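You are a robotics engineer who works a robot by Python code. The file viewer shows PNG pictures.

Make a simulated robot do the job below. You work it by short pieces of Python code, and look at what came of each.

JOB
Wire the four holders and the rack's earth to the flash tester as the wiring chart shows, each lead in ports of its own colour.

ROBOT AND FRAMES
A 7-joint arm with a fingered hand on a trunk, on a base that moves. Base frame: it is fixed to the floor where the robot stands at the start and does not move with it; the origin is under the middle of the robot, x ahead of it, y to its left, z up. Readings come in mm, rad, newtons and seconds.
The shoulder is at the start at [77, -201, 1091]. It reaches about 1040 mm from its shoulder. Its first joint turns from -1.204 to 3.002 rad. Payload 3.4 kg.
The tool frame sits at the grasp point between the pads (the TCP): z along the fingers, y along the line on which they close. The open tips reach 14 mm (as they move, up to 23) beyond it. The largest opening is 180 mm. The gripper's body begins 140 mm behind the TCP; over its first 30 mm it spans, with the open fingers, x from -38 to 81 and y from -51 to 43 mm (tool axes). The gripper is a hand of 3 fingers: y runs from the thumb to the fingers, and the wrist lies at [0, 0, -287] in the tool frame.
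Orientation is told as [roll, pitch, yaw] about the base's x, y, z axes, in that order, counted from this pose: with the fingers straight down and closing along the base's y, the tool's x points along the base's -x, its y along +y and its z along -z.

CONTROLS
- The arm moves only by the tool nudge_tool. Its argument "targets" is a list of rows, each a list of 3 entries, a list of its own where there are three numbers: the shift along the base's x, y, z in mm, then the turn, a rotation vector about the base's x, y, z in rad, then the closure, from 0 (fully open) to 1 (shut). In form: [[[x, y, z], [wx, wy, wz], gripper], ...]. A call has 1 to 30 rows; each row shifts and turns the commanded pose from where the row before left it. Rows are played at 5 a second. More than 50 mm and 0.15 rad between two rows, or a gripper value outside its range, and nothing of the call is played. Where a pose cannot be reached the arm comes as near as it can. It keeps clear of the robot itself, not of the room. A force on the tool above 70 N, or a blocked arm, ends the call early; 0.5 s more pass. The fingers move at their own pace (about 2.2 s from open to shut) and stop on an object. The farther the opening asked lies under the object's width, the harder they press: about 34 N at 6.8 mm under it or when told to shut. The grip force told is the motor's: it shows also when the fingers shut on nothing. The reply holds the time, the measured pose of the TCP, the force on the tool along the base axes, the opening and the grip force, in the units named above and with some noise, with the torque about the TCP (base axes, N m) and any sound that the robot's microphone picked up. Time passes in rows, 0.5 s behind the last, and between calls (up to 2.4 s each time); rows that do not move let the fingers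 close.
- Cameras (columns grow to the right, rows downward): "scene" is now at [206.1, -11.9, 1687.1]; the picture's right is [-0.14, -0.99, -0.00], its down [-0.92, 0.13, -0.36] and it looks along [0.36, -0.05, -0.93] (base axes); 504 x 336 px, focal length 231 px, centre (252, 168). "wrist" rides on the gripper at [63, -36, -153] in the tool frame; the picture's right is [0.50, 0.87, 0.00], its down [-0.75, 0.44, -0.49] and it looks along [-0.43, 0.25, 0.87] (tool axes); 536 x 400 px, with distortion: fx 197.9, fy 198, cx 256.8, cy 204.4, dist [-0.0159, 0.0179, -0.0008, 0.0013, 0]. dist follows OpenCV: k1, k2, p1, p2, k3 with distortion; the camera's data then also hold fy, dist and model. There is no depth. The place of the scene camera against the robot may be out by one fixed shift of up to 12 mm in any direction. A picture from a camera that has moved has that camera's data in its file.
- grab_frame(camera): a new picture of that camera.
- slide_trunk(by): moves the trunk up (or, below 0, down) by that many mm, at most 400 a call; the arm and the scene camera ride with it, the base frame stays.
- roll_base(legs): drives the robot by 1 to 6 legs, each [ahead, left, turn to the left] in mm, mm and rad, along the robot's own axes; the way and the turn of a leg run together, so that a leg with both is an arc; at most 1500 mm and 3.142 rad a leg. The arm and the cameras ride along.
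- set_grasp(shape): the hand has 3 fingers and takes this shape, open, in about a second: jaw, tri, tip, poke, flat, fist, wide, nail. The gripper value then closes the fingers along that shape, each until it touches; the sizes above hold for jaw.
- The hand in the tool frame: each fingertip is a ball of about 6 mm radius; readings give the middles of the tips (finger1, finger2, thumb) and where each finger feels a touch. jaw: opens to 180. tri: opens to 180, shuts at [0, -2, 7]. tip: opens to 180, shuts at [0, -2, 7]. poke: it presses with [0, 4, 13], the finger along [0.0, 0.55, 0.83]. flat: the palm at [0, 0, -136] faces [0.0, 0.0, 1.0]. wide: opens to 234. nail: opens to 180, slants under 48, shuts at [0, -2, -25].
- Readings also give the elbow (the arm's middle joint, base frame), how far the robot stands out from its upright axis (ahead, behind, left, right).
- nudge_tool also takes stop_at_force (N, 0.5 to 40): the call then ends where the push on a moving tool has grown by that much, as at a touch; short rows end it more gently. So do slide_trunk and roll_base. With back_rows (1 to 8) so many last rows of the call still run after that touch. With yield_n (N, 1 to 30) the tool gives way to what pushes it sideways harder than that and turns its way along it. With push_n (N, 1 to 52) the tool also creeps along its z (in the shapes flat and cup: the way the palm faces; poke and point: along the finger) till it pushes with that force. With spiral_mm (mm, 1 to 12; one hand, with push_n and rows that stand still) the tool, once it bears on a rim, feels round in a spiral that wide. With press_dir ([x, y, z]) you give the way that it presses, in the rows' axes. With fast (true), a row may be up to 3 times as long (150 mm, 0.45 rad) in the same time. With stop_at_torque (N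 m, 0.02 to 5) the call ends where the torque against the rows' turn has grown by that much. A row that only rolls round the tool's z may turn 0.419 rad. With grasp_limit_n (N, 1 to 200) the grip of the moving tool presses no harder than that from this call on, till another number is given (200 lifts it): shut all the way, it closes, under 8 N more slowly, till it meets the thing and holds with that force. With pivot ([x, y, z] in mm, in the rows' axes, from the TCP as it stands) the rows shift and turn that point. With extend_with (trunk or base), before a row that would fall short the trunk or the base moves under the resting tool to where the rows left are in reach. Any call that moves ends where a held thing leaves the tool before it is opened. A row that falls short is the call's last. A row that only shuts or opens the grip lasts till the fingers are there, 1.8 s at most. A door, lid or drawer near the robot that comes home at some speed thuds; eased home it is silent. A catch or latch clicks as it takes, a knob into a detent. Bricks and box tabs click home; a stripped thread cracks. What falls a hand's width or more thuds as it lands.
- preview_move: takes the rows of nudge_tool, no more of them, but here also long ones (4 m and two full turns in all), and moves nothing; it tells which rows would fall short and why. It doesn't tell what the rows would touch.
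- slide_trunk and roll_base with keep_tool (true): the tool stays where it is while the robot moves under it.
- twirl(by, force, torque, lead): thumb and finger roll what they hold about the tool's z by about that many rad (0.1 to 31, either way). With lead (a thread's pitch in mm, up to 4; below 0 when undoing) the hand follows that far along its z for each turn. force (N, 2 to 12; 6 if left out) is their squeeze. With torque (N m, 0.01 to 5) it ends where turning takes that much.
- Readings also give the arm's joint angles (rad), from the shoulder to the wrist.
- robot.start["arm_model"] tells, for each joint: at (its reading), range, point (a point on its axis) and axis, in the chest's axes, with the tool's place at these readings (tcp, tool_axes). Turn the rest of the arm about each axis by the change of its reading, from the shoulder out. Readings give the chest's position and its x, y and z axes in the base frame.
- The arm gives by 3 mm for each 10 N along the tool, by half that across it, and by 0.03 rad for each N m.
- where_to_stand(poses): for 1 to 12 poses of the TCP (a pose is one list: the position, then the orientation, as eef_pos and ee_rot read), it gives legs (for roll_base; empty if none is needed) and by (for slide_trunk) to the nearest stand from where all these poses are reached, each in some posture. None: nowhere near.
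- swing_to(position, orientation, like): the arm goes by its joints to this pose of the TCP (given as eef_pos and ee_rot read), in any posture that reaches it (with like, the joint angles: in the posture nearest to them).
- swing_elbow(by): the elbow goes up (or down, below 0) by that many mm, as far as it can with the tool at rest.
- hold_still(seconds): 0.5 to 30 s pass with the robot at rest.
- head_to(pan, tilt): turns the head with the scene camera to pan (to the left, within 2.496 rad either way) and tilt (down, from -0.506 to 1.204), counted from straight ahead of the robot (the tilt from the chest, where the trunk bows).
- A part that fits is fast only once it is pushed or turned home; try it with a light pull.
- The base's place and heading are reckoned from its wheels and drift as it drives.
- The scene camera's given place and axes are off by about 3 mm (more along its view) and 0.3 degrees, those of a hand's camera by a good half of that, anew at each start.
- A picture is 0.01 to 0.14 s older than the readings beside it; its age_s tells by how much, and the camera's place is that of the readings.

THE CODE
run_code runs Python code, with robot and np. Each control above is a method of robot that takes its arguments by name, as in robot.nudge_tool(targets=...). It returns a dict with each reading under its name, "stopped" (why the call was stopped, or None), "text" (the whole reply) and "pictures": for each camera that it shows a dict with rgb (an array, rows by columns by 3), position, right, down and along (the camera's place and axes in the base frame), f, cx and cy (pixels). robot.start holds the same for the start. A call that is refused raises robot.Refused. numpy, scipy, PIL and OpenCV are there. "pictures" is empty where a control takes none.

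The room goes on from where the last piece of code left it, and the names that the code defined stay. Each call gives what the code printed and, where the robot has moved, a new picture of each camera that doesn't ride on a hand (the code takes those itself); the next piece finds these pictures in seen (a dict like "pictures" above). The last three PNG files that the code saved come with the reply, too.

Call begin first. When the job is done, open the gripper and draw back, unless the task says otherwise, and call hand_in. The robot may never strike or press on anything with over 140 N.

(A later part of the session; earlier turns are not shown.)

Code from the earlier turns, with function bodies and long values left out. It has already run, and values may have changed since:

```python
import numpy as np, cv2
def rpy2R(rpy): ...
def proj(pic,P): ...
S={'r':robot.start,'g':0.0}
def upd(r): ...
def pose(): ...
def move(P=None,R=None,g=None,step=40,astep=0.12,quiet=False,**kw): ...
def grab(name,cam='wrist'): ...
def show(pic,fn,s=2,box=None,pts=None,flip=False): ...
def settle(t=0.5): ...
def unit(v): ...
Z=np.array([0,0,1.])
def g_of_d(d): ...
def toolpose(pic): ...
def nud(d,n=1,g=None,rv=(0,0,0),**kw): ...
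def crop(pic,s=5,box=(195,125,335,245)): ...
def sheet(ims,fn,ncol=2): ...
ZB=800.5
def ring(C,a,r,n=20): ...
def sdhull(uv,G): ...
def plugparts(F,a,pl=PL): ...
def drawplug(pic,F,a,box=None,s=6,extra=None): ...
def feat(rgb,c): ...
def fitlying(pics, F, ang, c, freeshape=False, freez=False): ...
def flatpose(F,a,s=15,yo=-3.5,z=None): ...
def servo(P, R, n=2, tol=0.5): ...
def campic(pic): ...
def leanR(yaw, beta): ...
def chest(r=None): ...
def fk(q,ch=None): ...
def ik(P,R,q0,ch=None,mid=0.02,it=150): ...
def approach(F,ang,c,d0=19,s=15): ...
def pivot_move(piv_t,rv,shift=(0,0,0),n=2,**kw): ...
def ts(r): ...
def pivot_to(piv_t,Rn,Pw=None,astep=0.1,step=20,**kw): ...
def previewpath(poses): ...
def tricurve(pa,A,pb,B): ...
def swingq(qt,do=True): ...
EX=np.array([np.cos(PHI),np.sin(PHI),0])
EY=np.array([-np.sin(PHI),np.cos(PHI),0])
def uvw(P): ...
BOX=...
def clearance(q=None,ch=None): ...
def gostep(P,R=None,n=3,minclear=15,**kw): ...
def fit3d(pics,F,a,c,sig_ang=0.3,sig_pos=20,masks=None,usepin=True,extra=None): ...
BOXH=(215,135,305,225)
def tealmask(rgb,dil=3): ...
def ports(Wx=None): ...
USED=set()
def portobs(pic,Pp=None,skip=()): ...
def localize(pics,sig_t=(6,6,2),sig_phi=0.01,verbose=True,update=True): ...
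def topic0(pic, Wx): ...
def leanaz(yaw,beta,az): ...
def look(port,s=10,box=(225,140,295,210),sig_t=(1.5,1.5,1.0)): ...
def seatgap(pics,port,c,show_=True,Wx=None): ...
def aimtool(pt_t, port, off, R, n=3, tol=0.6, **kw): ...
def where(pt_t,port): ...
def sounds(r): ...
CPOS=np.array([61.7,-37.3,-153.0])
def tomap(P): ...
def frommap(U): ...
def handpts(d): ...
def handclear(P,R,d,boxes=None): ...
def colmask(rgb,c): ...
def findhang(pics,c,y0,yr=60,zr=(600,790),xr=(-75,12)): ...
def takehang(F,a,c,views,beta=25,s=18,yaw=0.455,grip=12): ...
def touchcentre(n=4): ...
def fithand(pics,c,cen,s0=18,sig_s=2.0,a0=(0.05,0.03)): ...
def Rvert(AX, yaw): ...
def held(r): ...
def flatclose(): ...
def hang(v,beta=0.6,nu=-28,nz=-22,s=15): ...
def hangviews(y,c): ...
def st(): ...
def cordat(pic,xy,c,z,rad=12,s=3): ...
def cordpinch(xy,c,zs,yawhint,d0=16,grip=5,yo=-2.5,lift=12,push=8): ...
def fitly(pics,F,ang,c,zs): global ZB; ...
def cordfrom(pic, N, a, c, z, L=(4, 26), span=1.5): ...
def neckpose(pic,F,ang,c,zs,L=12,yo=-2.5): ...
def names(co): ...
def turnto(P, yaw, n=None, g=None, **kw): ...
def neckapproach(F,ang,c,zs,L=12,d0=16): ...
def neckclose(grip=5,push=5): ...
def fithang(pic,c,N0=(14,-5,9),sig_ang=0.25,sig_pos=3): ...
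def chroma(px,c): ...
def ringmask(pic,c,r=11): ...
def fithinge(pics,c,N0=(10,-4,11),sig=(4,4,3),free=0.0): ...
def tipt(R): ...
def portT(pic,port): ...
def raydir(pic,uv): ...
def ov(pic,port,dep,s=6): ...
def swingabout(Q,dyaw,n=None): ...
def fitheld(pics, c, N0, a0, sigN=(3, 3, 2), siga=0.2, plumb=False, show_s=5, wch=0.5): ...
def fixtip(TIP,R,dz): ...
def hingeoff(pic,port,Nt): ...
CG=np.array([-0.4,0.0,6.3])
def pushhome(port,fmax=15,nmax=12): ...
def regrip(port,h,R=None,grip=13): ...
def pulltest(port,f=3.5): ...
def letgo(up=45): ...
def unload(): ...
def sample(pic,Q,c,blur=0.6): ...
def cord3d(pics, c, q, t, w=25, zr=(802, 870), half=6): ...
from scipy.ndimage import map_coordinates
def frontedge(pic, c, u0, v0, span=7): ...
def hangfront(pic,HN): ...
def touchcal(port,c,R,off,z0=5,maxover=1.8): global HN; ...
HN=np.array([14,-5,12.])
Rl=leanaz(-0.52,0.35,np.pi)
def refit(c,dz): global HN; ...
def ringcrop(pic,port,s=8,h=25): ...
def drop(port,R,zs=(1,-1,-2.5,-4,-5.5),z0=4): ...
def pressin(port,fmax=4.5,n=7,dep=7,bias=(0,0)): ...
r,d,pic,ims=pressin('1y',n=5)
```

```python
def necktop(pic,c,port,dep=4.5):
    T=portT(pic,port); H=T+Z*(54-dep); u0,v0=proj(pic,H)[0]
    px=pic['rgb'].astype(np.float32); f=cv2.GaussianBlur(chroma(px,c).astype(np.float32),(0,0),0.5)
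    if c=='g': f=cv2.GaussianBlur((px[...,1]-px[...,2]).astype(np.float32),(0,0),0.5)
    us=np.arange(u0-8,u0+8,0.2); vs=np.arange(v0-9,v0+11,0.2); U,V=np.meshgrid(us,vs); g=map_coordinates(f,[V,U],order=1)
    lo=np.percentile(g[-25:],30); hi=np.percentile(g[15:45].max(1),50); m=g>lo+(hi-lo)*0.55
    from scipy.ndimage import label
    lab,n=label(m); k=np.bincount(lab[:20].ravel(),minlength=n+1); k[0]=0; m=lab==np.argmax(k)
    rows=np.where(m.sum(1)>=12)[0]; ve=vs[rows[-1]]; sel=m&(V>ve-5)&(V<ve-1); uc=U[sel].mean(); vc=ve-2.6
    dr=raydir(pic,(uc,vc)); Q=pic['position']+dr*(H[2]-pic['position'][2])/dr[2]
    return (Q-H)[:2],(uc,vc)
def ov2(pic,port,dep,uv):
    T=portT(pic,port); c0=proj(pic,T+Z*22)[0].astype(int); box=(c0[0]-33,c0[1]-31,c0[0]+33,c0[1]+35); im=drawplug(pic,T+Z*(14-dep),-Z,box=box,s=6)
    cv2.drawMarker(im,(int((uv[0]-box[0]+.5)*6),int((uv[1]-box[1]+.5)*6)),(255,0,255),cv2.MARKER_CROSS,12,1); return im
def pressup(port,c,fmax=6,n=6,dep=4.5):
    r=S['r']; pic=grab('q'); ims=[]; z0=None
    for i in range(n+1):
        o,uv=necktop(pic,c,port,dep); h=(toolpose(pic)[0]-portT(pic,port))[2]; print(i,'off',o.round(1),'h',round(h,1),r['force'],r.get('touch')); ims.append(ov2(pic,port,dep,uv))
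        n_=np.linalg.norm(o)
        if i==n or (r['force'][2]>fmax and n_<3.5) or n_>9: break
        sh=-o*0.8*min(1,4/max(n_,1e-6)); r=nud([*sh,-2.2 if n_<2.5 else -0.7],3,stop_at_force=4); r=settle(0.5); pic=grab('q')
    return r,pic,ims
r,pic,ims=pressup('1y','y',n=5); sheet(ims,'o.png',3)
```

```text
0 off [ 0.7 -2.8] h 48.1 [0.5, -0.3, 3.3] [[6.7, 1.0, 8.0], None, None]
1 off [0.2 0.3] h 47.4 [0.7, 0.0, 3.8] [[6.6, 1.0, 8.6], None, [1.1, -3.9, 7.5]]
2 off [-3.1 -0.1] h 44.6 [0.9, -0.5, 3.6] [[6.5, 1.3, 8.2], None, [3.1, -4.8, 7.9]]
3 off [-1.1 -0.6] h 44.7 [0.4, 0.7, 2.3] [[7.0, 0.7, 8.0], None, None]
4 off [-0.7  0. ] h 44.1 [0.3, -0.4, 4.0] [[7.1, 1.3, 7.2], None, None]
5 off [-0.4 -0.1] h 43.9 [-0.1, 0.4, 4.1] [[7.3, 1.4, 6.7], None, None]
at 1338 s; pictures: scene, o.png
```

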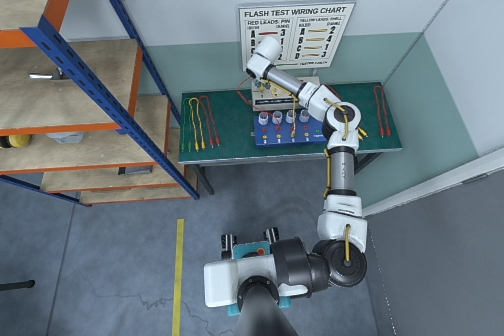

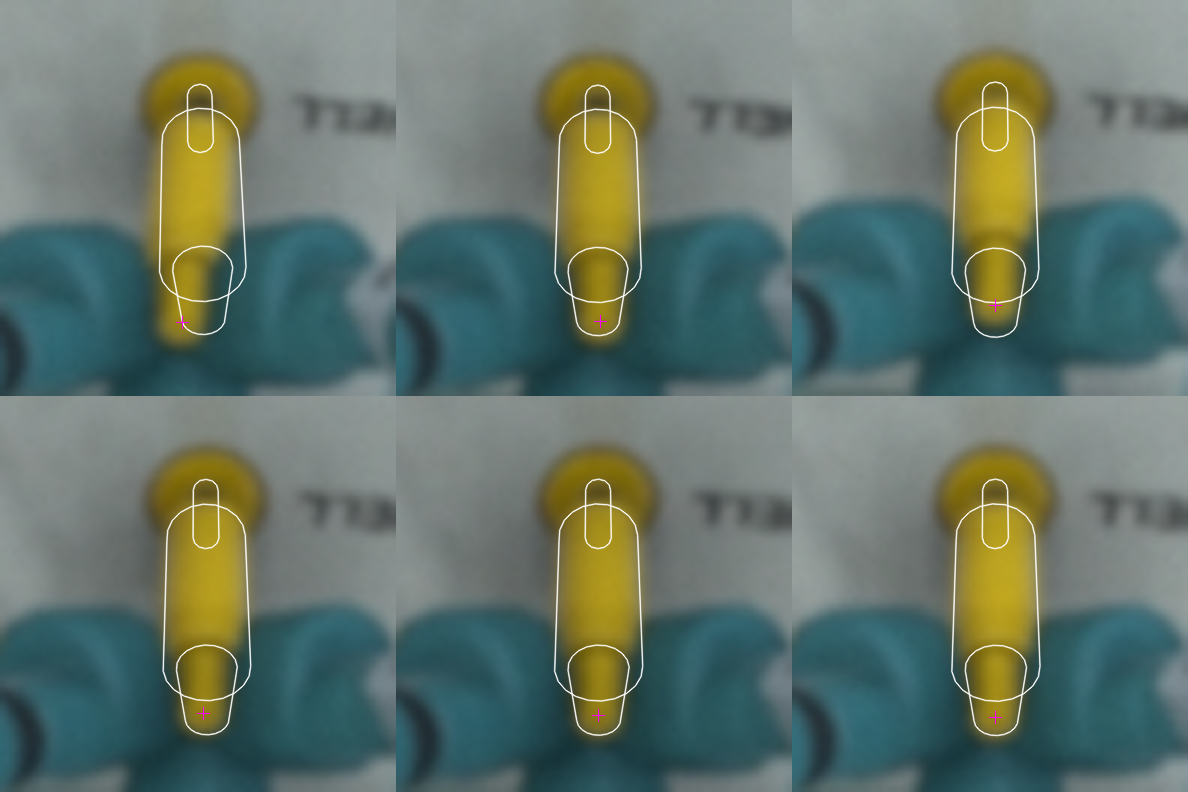

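```python
r,pic,ims=pressup('1y','y',n=3,dep=7,fmax=5.5)
def standup(port,yaw,lean_az,R_end=None):
    r=S['r']; r=nud([0,0,max(0,r['force'][2])*0.6],3); r=nud([0,0,0],3,g=g_of_d(15)); r=nud([0,0,0],2,g=g_of_d(23)); r=settle(0.5); pic=grab('q'); im=ov(pic,port,7)
    T=portT(pic,port); Ru=rpy2R([0,0,yaw]) if R_end is None else R_end
    r=pivot_to(CG,Ru,T+Z*46,astep=0.06,step=3,stop_at_force=3); print(r['force'],r['stopped']); pic=grab('q'); return pic,[im,ov(pic,port,7)]
pic,im2=standup('1y',-0.52,np.pi,leanaz(-0.52,0.08,np.pi)); sheet(ims+im2,'o.png',3); show(pic,'a.png',2,flip=True); st()
```

```text
0 off [ 1.7 -0.1] h 43.8 [-0.1, 0.4, 4.1] [[7.3, 1.4, 6.7], None, None]
1 off [2.  0.4] h 41.8 [0.9, -0.5, 7.7] [[6.9, 3.5, 5.4], None, [3.2, -5.1, 5.0]]
[0.1, 0.0, 0.3] None
tcp [696.2, 48.7, 950.5] [0.068, -0.113, -0.524] elbow [283.6, 9.8, 1232.3] q [1.648, 0.049, -1.637, 0.44, 1.59, -1.443, -0.661] chest [-113.0, 197.2, 1225.5] base [-132.0, 198.7, -0.008] out [892.0, 286.0, 270.0, 271.0] clr (49, 'chart', 4) F [0.1, 0.0, 0.3]
at 1347 s; pictures: scene, o.png, a.png
```

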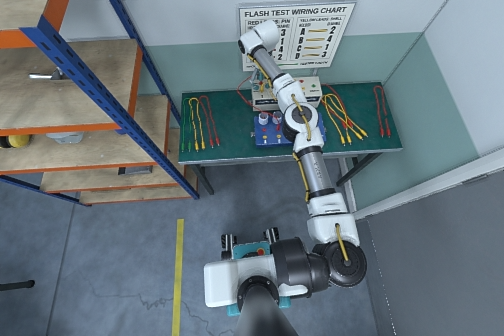

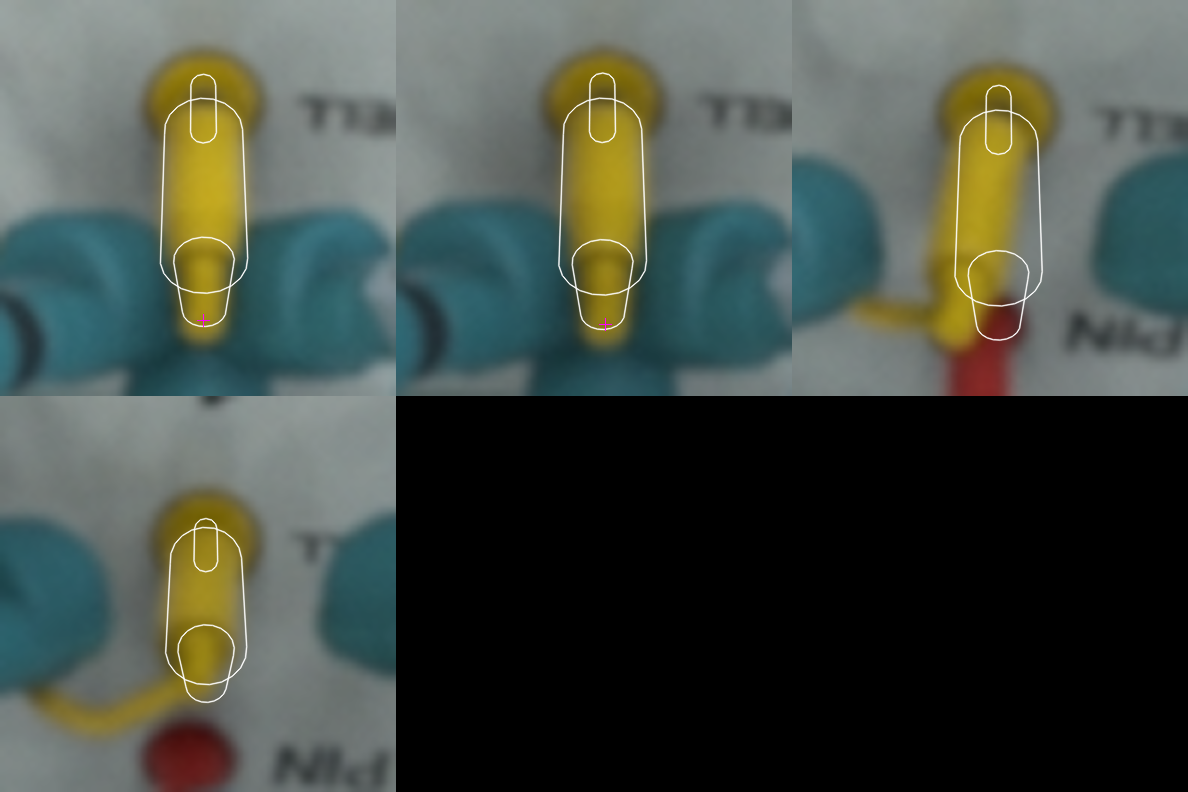

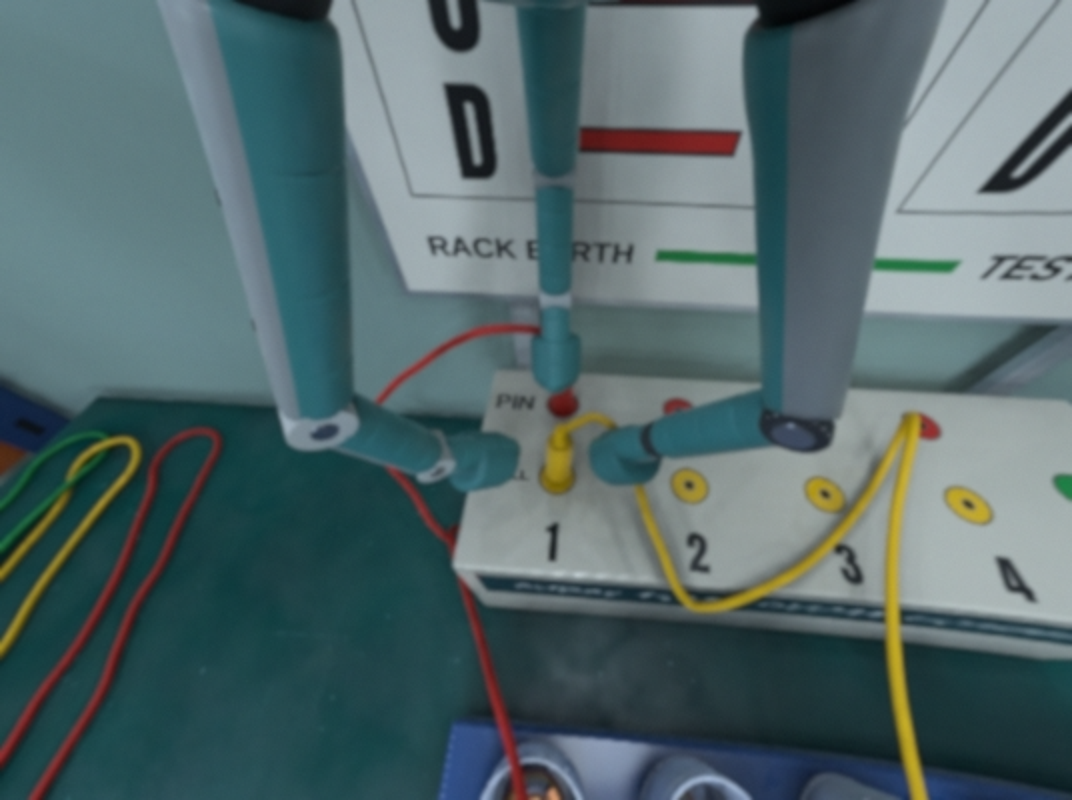

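```python
r=upd(robot.roll_base(legs=[[120,0,0]],keep_tool=True)); print(r['stopped']); st()
pic=grab('q'); localize([pic]); T=ports()['1y']
Ru=leanaz(-0.78,0.06,np.pi); r=pivot_to(CG,Ru,T+Z*47,astep=0.06,step=3,stop_at_force=3); pic=grab('q'); ims=[crop(pic,5,(220,140,300,220))]
nud([0,0,0],2,g=g_of_d(18)); d,pic=aimtool(CG,'1y',Z*38,Ru,n=2); ims.append(crop(pic,5,(220,140,300,220)))
d,pic=aimtool(CG,'1y',Z*28,Ru,n=3); ims.append(crop(pic,5,(220,140,300,220))); print(d,S['r']['force'])
sheet(ims,'o.png',3)
```

```text
None
tcp [694.2, 51.5, 949.4] [0.068, -0.116, -0.523] elbow [367.5, -177.6, 1242.9] q [1.67, 0.553, -1.632, 1.511, 1.503, -1.461, -0.091] chest [8.2, 195.8, 1225.2] base [-13.3, 198.6, -0.002] out [769.0, 280.0, 270.0, 454.0] clr (50, 'chart', 4) F [0.0, 0.0, -0.6]
ports [['2y', '3y', '4y']] shift [ 0.251  0.475 -0.724  0.002] rms px 0.07
[0.09  0.199 0.327] [0.2, 0.6, 0.3]
at 1355 s; pictures: scene, o.png
```

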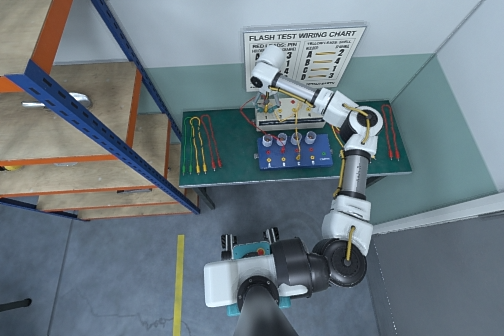

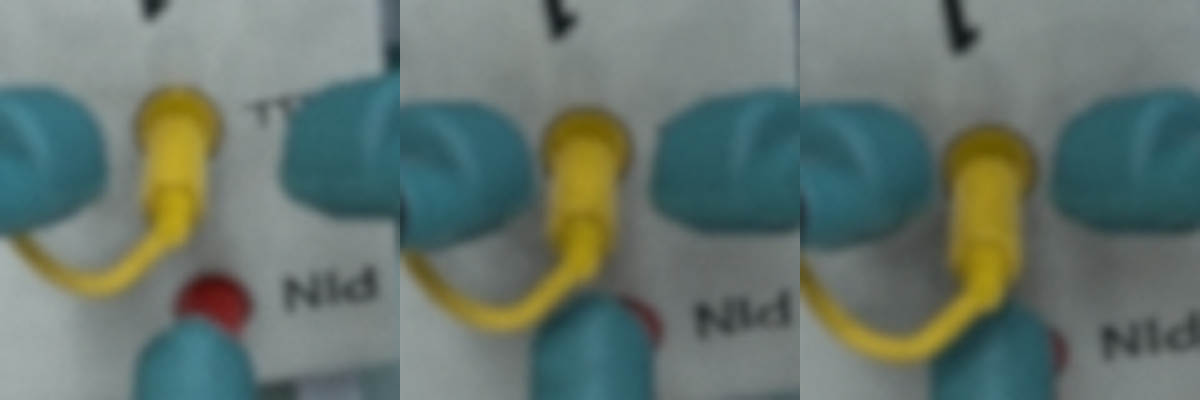

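```python
def grip3(grip=13):
    nud([0,0,0],2,g=g_of_d(15)); r=nud([0,0,0],3,g=1.0,grasp_limit_n=5); r=nud([0,0,0],3,g=1.0,grasp_limit_n=grip); ts(r)
    ok=7<r['width']<17 and bool(r.get('touch')) and all(t is not None for t in r['touch']); return r,ok,crop(grab('q'),5,(220,140,300,220))
def pushhome(port,fmax=15,nmax=14):
    r=settle(0.6); d0,pic=where(CG,port); print('start',d0.round(1),r['force']); snap=False
    for i in range(nmax):
        f=np.array(r['force']); sh=np.clip(f[:2]*0.5,-1.5,1.5)*(np.abs(f[:2])>0.7)
        r=nud([*sh,-2.5],3,stop_at_force=7); snd=sounds(r); r=settle(0.6); snd+=sounds(r); d,pic=where(CG,port); print(i,d.round(1),r['force'],r['width'],snd or ''); snap|=any('snap' in s_ for s_ in snd)
        if r['force'][2]>fmax or np.hypot(*r['force'][:2])>5 or d[2]<12: break
    return r,d0,d,pic
r,ok,im=grip3(); ims=[im]
if ok:
    r,d0,d,pic=pushhome('1y'); ims.append(crop(pic,5,(220,140,300,220)))
sheet(ims,'o.png',2)
```

```text
F [0.2, -0.1, 0.2] w 8.5 gf 13.3 tips [[8, 5, 7], [-8, 7, 7], [0, -9, 6]] touch [[5.1, 2.7, 7.0], [-4.7, 4.6, 6.6], [0.0, -4.5, 6.8]] 
start [-0.4  0.6 27.8] [-0.6, -0.1, 0.6]
0 [ 0.4  0.9 27.4] [-0.7, 1.0, 3.7] 8.5 
1 [ 0.1  0.7 26.5] [0.4, -0.1, 5.2] 9.9 
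2 [-0.2  1.3 25.5] [0.8, -0.6, 7.8] 10.4 
3 [ 0.3  1.4 23.6] [-0.8, -1.1, 9.7] 10.5 
4 [ 0.7  1.3 23.2] [-1.0, -1.0, 11.8] 10.9 
5 [ 0.6  0.7 19.3] [-0.9, 0.0, 10.2] 10.9 ['heard: snap']
6 [ 0.5  0.6 19. ] [-1.8, -1.0, 13.4] 11.2 
7 [ 0.2  0.7 18.4] [0.4, -0.2, 16.7] 10.8
at 1371 s; pictures: scene, o.png
```

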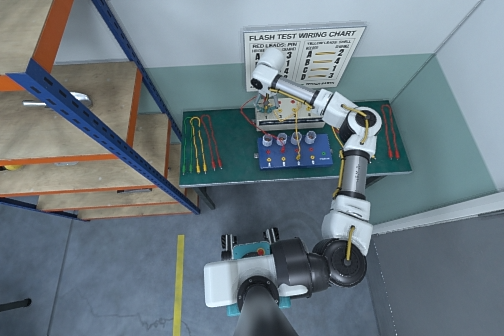

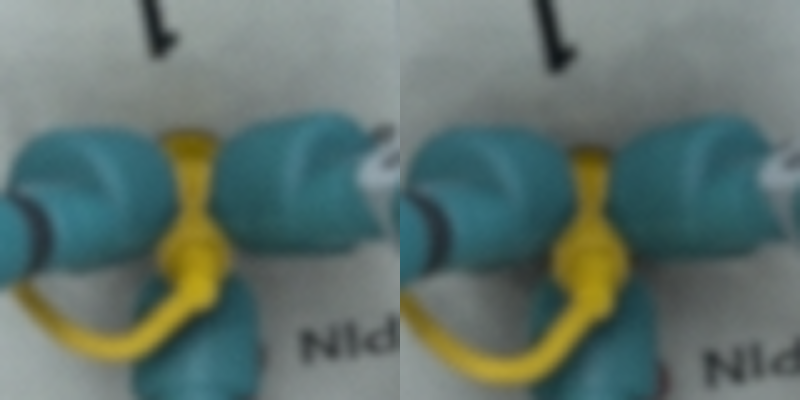

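```python
USED.add('1y'); unload(); nud([0,0,0],3,g=g_of_d(17)); r=nud([0,0,28],5,stop_at_force=3); print(r['force']); r=nud([-10,0,45],5,g=g_of_d(24),stop_at_force=3); print(r['force'])
gostep([640,70,1030],leanaz(-0.52,0.5,np.pi),n=1,g=g_of_d(60)); gostep([610,60,985],leanaz(-0.52,0.7,np.pi),n=1); pa=grab('pa')
gostep([640,-60,1080],leanaz(0.3,0.3,np.pi),n=2); pb=grab('pb')
sheet(seatgap([pa],'1y','y')+seatgap([pa],'1r','r'),'o.png',4); show(pa,'a.png',2,flip=True); show(pb,'b.png',2,flip=True)
```

```text
[0.3, 0.5, 0.1]
[0.5, 0.0, -0.2]
at 1384 s; pictures: scene, o.png, a.png, b.png
```

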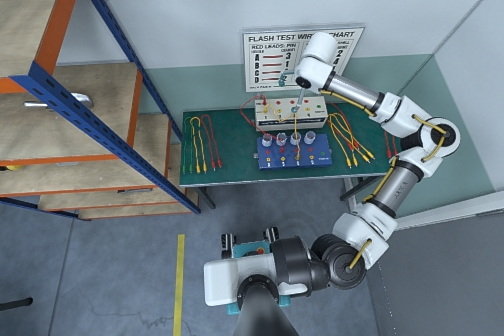

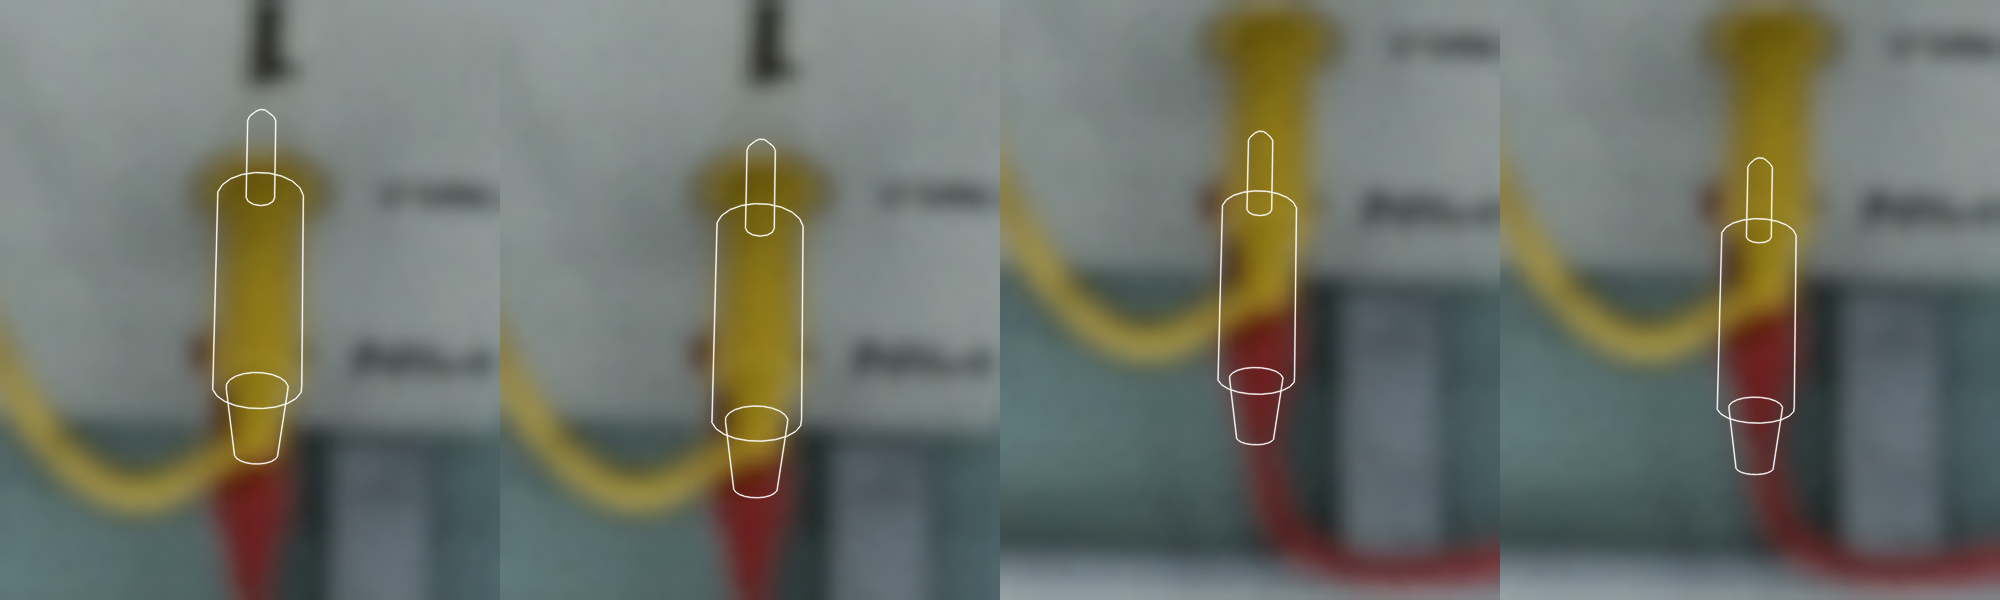

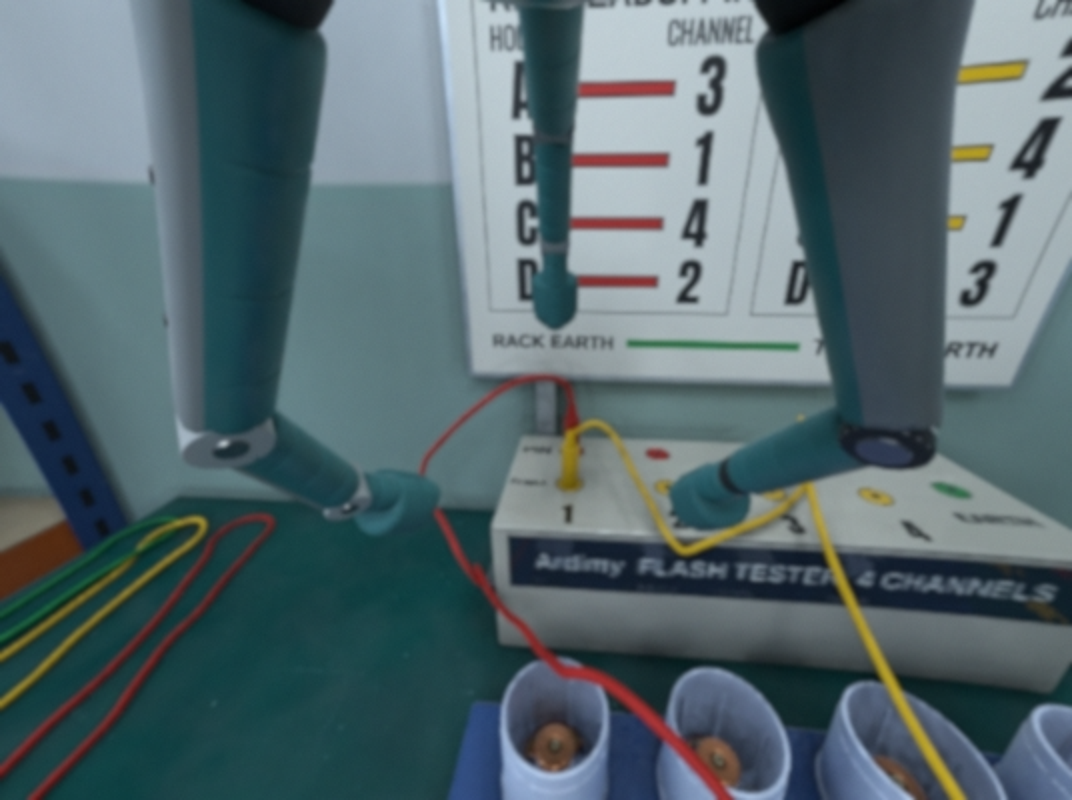

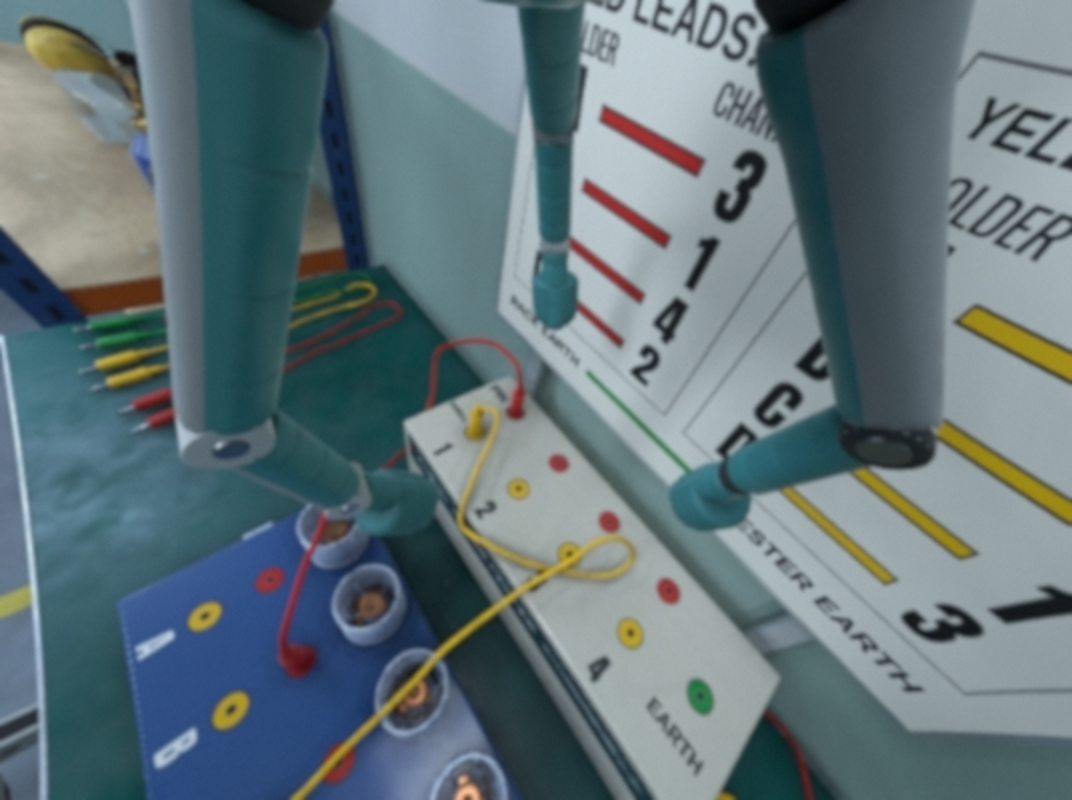

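```python
gostep([600,-130,1010],leanaz(1.0,0.3,-np.pi/2),n=2); pc=grab('pc'); show(pc,'a.png',2,flip=True)
for x_ in (500,530,560,590,620,640,660,680): 
    print(x_,*cord3d([pb,pc],'y',[x_,-85],[1,0],w=40,zr=(870,990)))
for x_ in (560,590,620,650): print('r',x_,*cord3d([pb,pc],'r',[x_,40],[1,0],w=70,zr=(850,990)))
for y_ in (-10,10,30): print('r',y_,*cord3d([pb,pc],'r',[550,y_],[0,1],w=70,zr=(870,990)))
```

```text
500 [500.    -80.947 929.508] 0.0511623693639816
530 [530.    -80.366 929.915] 0.14409407386235706
560 [560.    -75.233 891.272] 0.22865817946755765
590 [590.    -76.419 904.619] 0.25432496505690017
620 [620.    -81.03  914.883] 0.21980336462107933
640 [640.    -86.336 926.969] 0.21111845006511876
660 [660.    -92.463 934.032] 0.2032756894095658
680 [680.    -87.749 903.336] 0.30306674078941936
r 560 [560.     32.792 917.004] 0.10165293020482546
r 590 [590.     13.319 989.333] 1.0880038040939504e-05
r 620 [620.     84.182 865.696] 0.04374643861582182
r 650 [650.     55.028 969.412] 0.072692608984167
r -10 [507.362 -10.    871.377] 0.28233676026739557
r 10 [555.036  10.    981.708] 0.1645658608058767
r 30 [538.711  30.    907.789] 0.11634824546563322
at 1387 s; pictures: scene, a.png
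```

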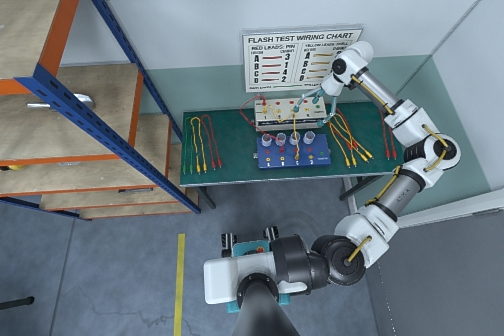

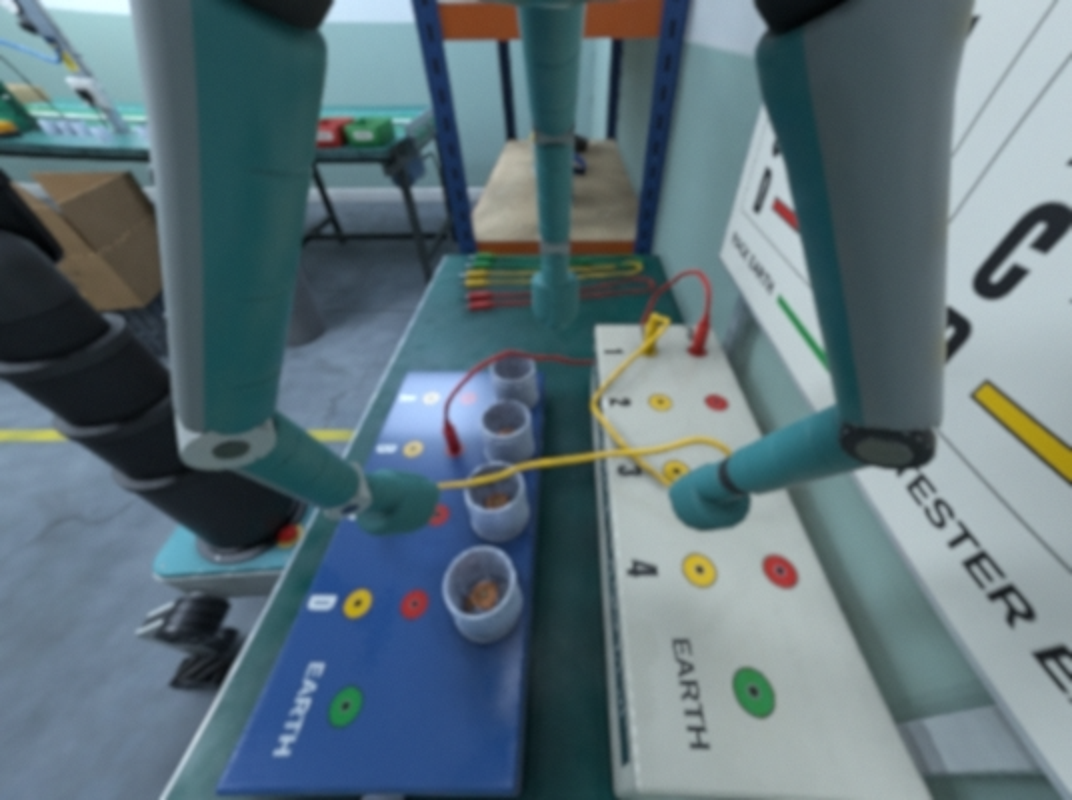

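```python
Q=np.array([638,-86,925.5]); R=rpy2R([0,0,-0.25]); Pq=Q-R@np.array([0,-2,6.5])
gostep(Pq+Z*70,R,n=2,g=g_of_d(22)); move(Pq,R,step=10,quiet=True,stop_at_force=3); servo(Pq,R,n=1)
ims=[crop(grab('q'),5,BOXH)]
r=nud([0,0,0],3,g=1.0,grasp_limit_n=3); ts(r); ims.append(crop(grab('q'),5,BOXH))
r=move([625,-70,965],R,step=10,quiet=True,stop_at_force=2.5); print(r['force'],r['stopped']); ims.append(crop(grab('q'),5,BOXH))
r=move([605,20,970],rpy2R([0,0,0.45]),step=10,quiet=True,stop_at_force=2.5); print(r['force'],r['stopped'])
r=move([565,85,955],rpy2R([0,0,0.9]),step=10,quiet=True,stop_at_force=2.5); print(r['force'],r['stopped'])
sheet(ims,'o.png',3); show(grab('q'),'a.png',2,flip=True); show(grab('sc','scene'),'b.png',4,box=(190,50,370,190))
```

```text
F [0.7, -0.8, 0.3] w 0.0 gf 3.1 tips [[7, 5, 9], [-9, 5, 8], [0, -7, 9]] touch None 
[0.3, -0.7, 0.6] None
[-1.1, -0.5, -0.4] None
[-2.0, -2.2, -1.9] stopped in row 7: the force on the tool changed by as much as was asked; the commanded pose now lies on the row's line, as far along as the tool got
at 1405 s; pictures: scene, o.png, a.png, b.png
```

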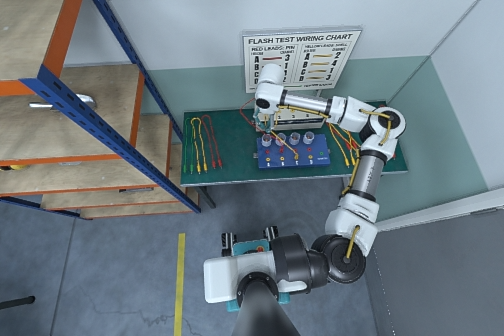

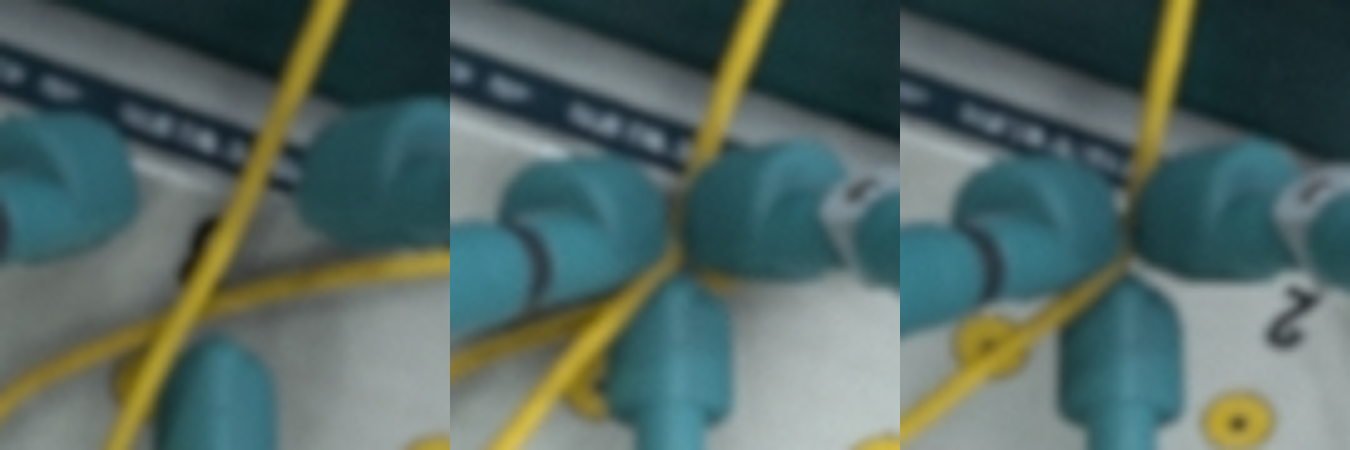

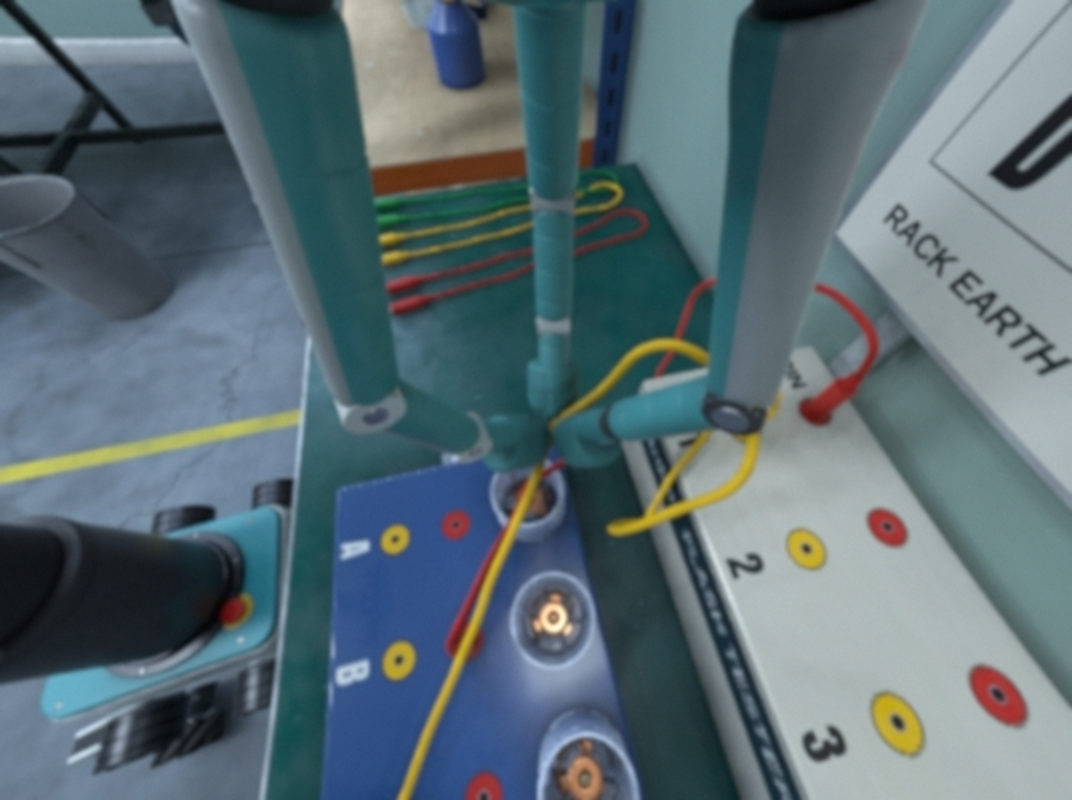

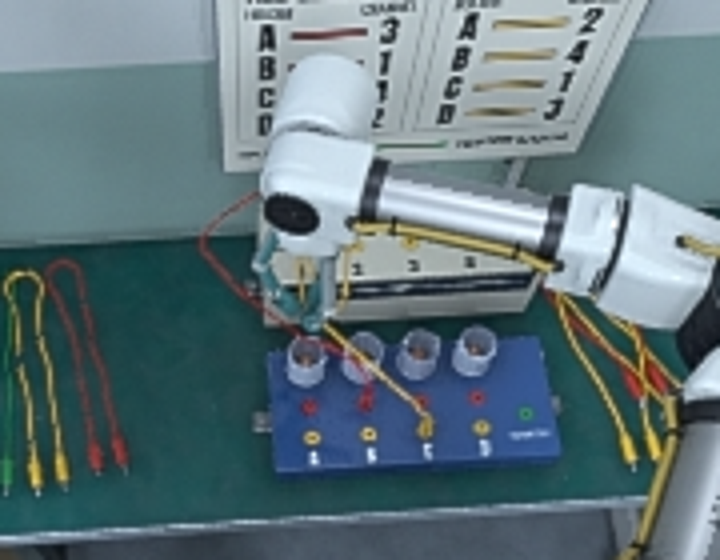

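```python
r=move([555,62,945],step=8,quiet=True); print(r['force'])
r=move([545,72,925],rpy2R([0,0,1.2]),step=8,quiet=True,stop_at_force=2.5); print(r['force'],r['stopped'])
r=nud([0,0,0],3,g=g_of_d(22)); r=nud([-10,0,80],5); settle(1)
gostep([540,-60,1030],leanaz(0.5,0.3,-2.1),n=1,g=g_of_d(60)); pa=grab('pa'); show(pa,'a.png',2,flip=True)
gostep([440,-130,930],leanaz(0.9,0.55,-np.pi/2),n=2,g=g_of_d(60)); pb=grab('pb'); show(pb,'b.png',2,flip=True); sheet(seatgap([pb],'Cy','y')+seatgap([pb],'Br','r'),'o.png',4)
```

```text
[0.0, 0.2, 0.3]
[0.5, 0.2, -0.4] None
at 1417 s; pictures: scene, a.png, b.png, o.png
```

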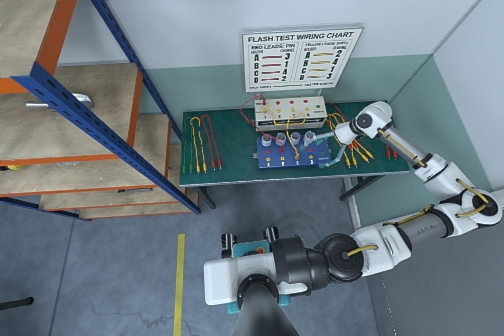

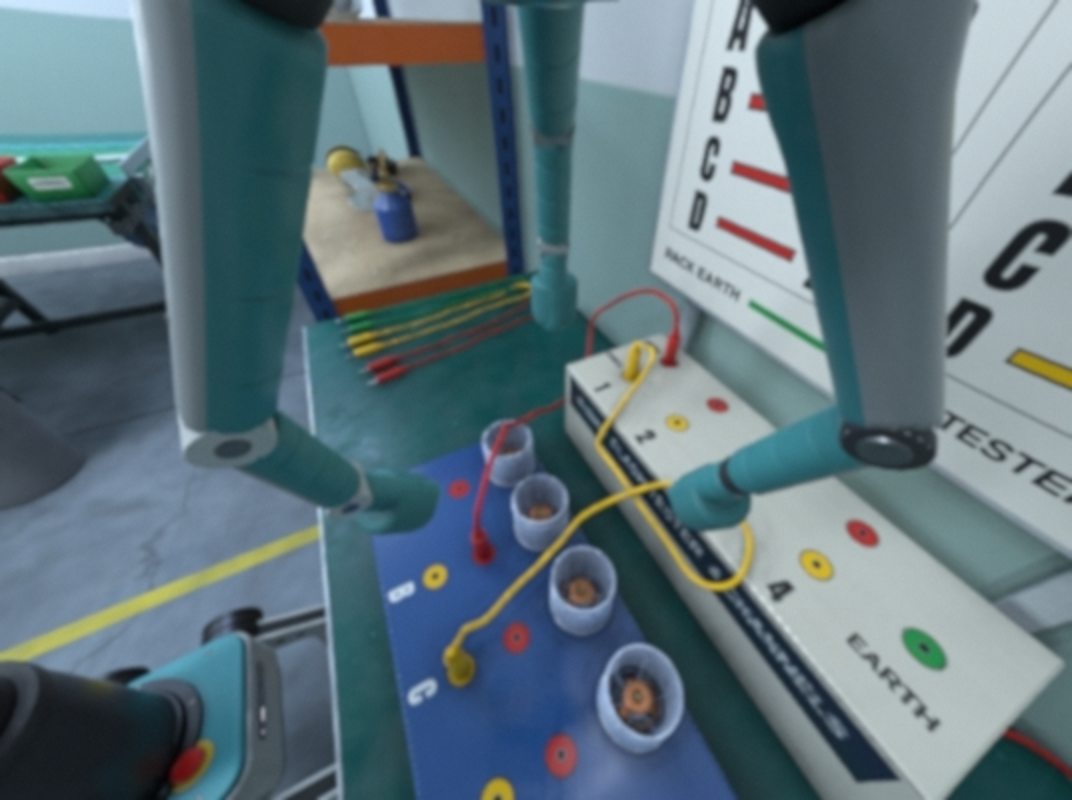

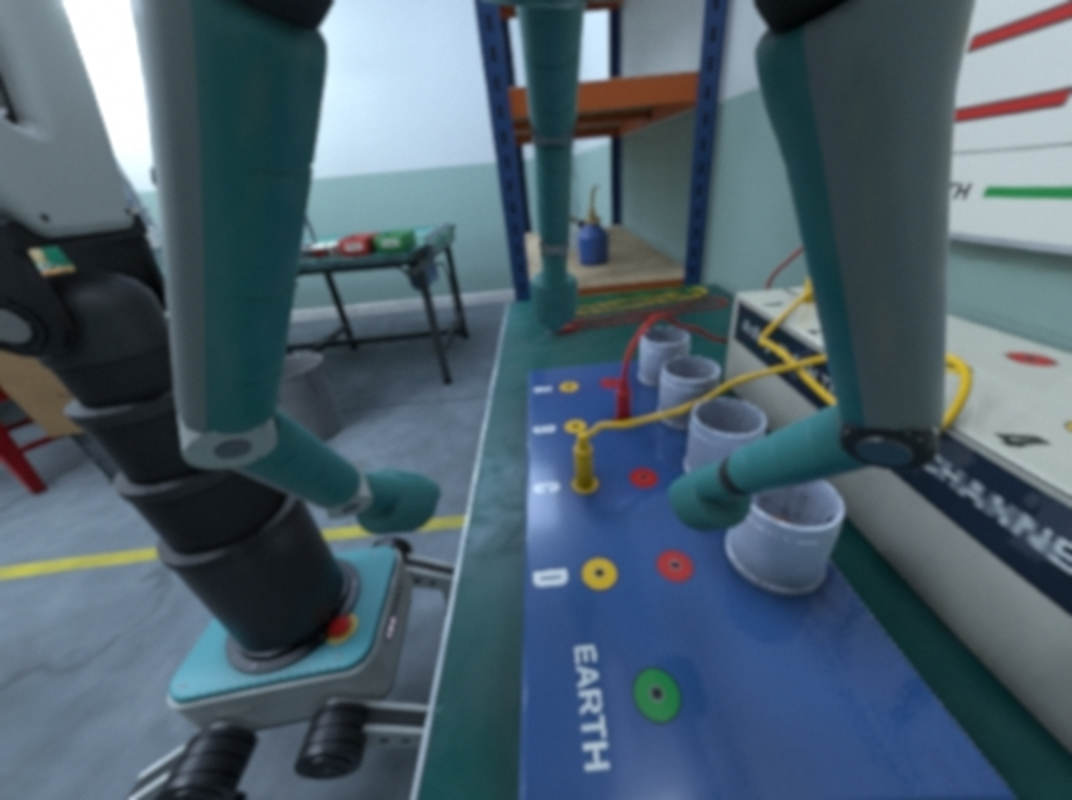

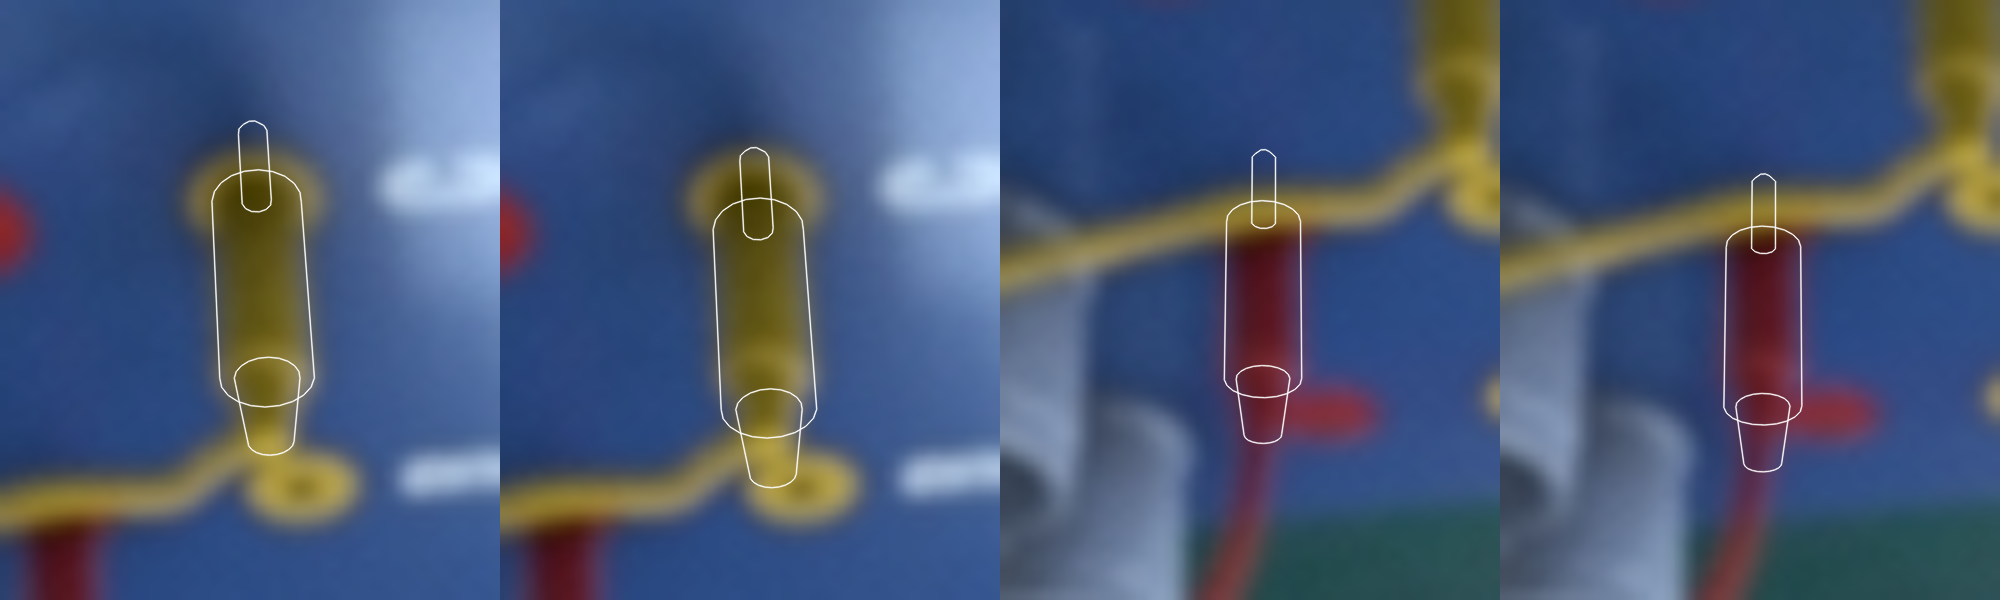

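```python
st(); BOX['sidewall']=([-900,-700,0],[900,-600,2500]); print(clearance())
gostep([470,-40,1030],rpy2R([0,0,0.5]),n=2,g=g_of_d(40)); gostep([520,200,1000],rpy2R([0,0,0.0]),n=2); gostep([520,290,890],rpy2R([0,0,0.0]),n=1); st()
p=grab('L'); localize([p])
r,ims=neckapproach([481,297],np.pi+0.05,'r',ZB)
sheet(ims,'o.png',2)
```

```text
tcp [440.0, -130.7, 930.0] [0.363, -0.417, 0.823] elbow [92.2, -379.4, 1229.3] q [1.492, 1.466, -1.517, 2.023, 2.011, -1.251, -2.007] chest [4.1, 192.2, 1236.6] base [-13.5, 198.6, -0.002] out [528.0, 280.0, 270.0, 659.0] clr (146, 'rack', 4) F [0.3, -0.6, -0.1]
(146, 'rack', 4)
tcp [522.4, 288.6, 890.9] [0.001, -0.002, -0.003] elbow [401.2, -57.2, 1219.3] q [1.59, 0.225, -1.676, 1.745, 1.524, -1.466, -0.047] chest [6.1, 197.9, 1232.6] base [-13.5, 198.5, -0.002] out [607.0, 280.0, 271.0, 317.0] clr (177, 'shelf', 3) F [-0.4, -0.1, 0.5]
ports [[]] shift [0. 0. 0. 0.] rms px None
plug [481.249 295.906 807.   ] 3.27 e 0.32 neck [520.909 301.11  807.   ] yaw 0.13
plug [480.742 296.124 807.   ] 3.27 e 0.32 neck [520.407 301.291 807.   ] yaw 0.13
err [-1.248  0.329  5.765]
eef_pos [530.9, 306.6, 814.4] | ee_rot [0.005, -0.002, 0.138] | force [0.0, 1.1, 0.2] | torque [0.02, -0.01, 0.02] | width 20.4 | grip_force 0.0 | fingertips [[13.5, 7.1, 7.2], [-13.7, 7.7, 6.6], [0.2, -16.1, 6.6]] | touch None | stopped stopped in row 11: the force on the tool changed by as much as was asked; the commanded pose now lies on the row's line, as far along as the tool got
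err [-0.792  1.136 -1.286]
at 1431 s; pictures: scene, o.png
```

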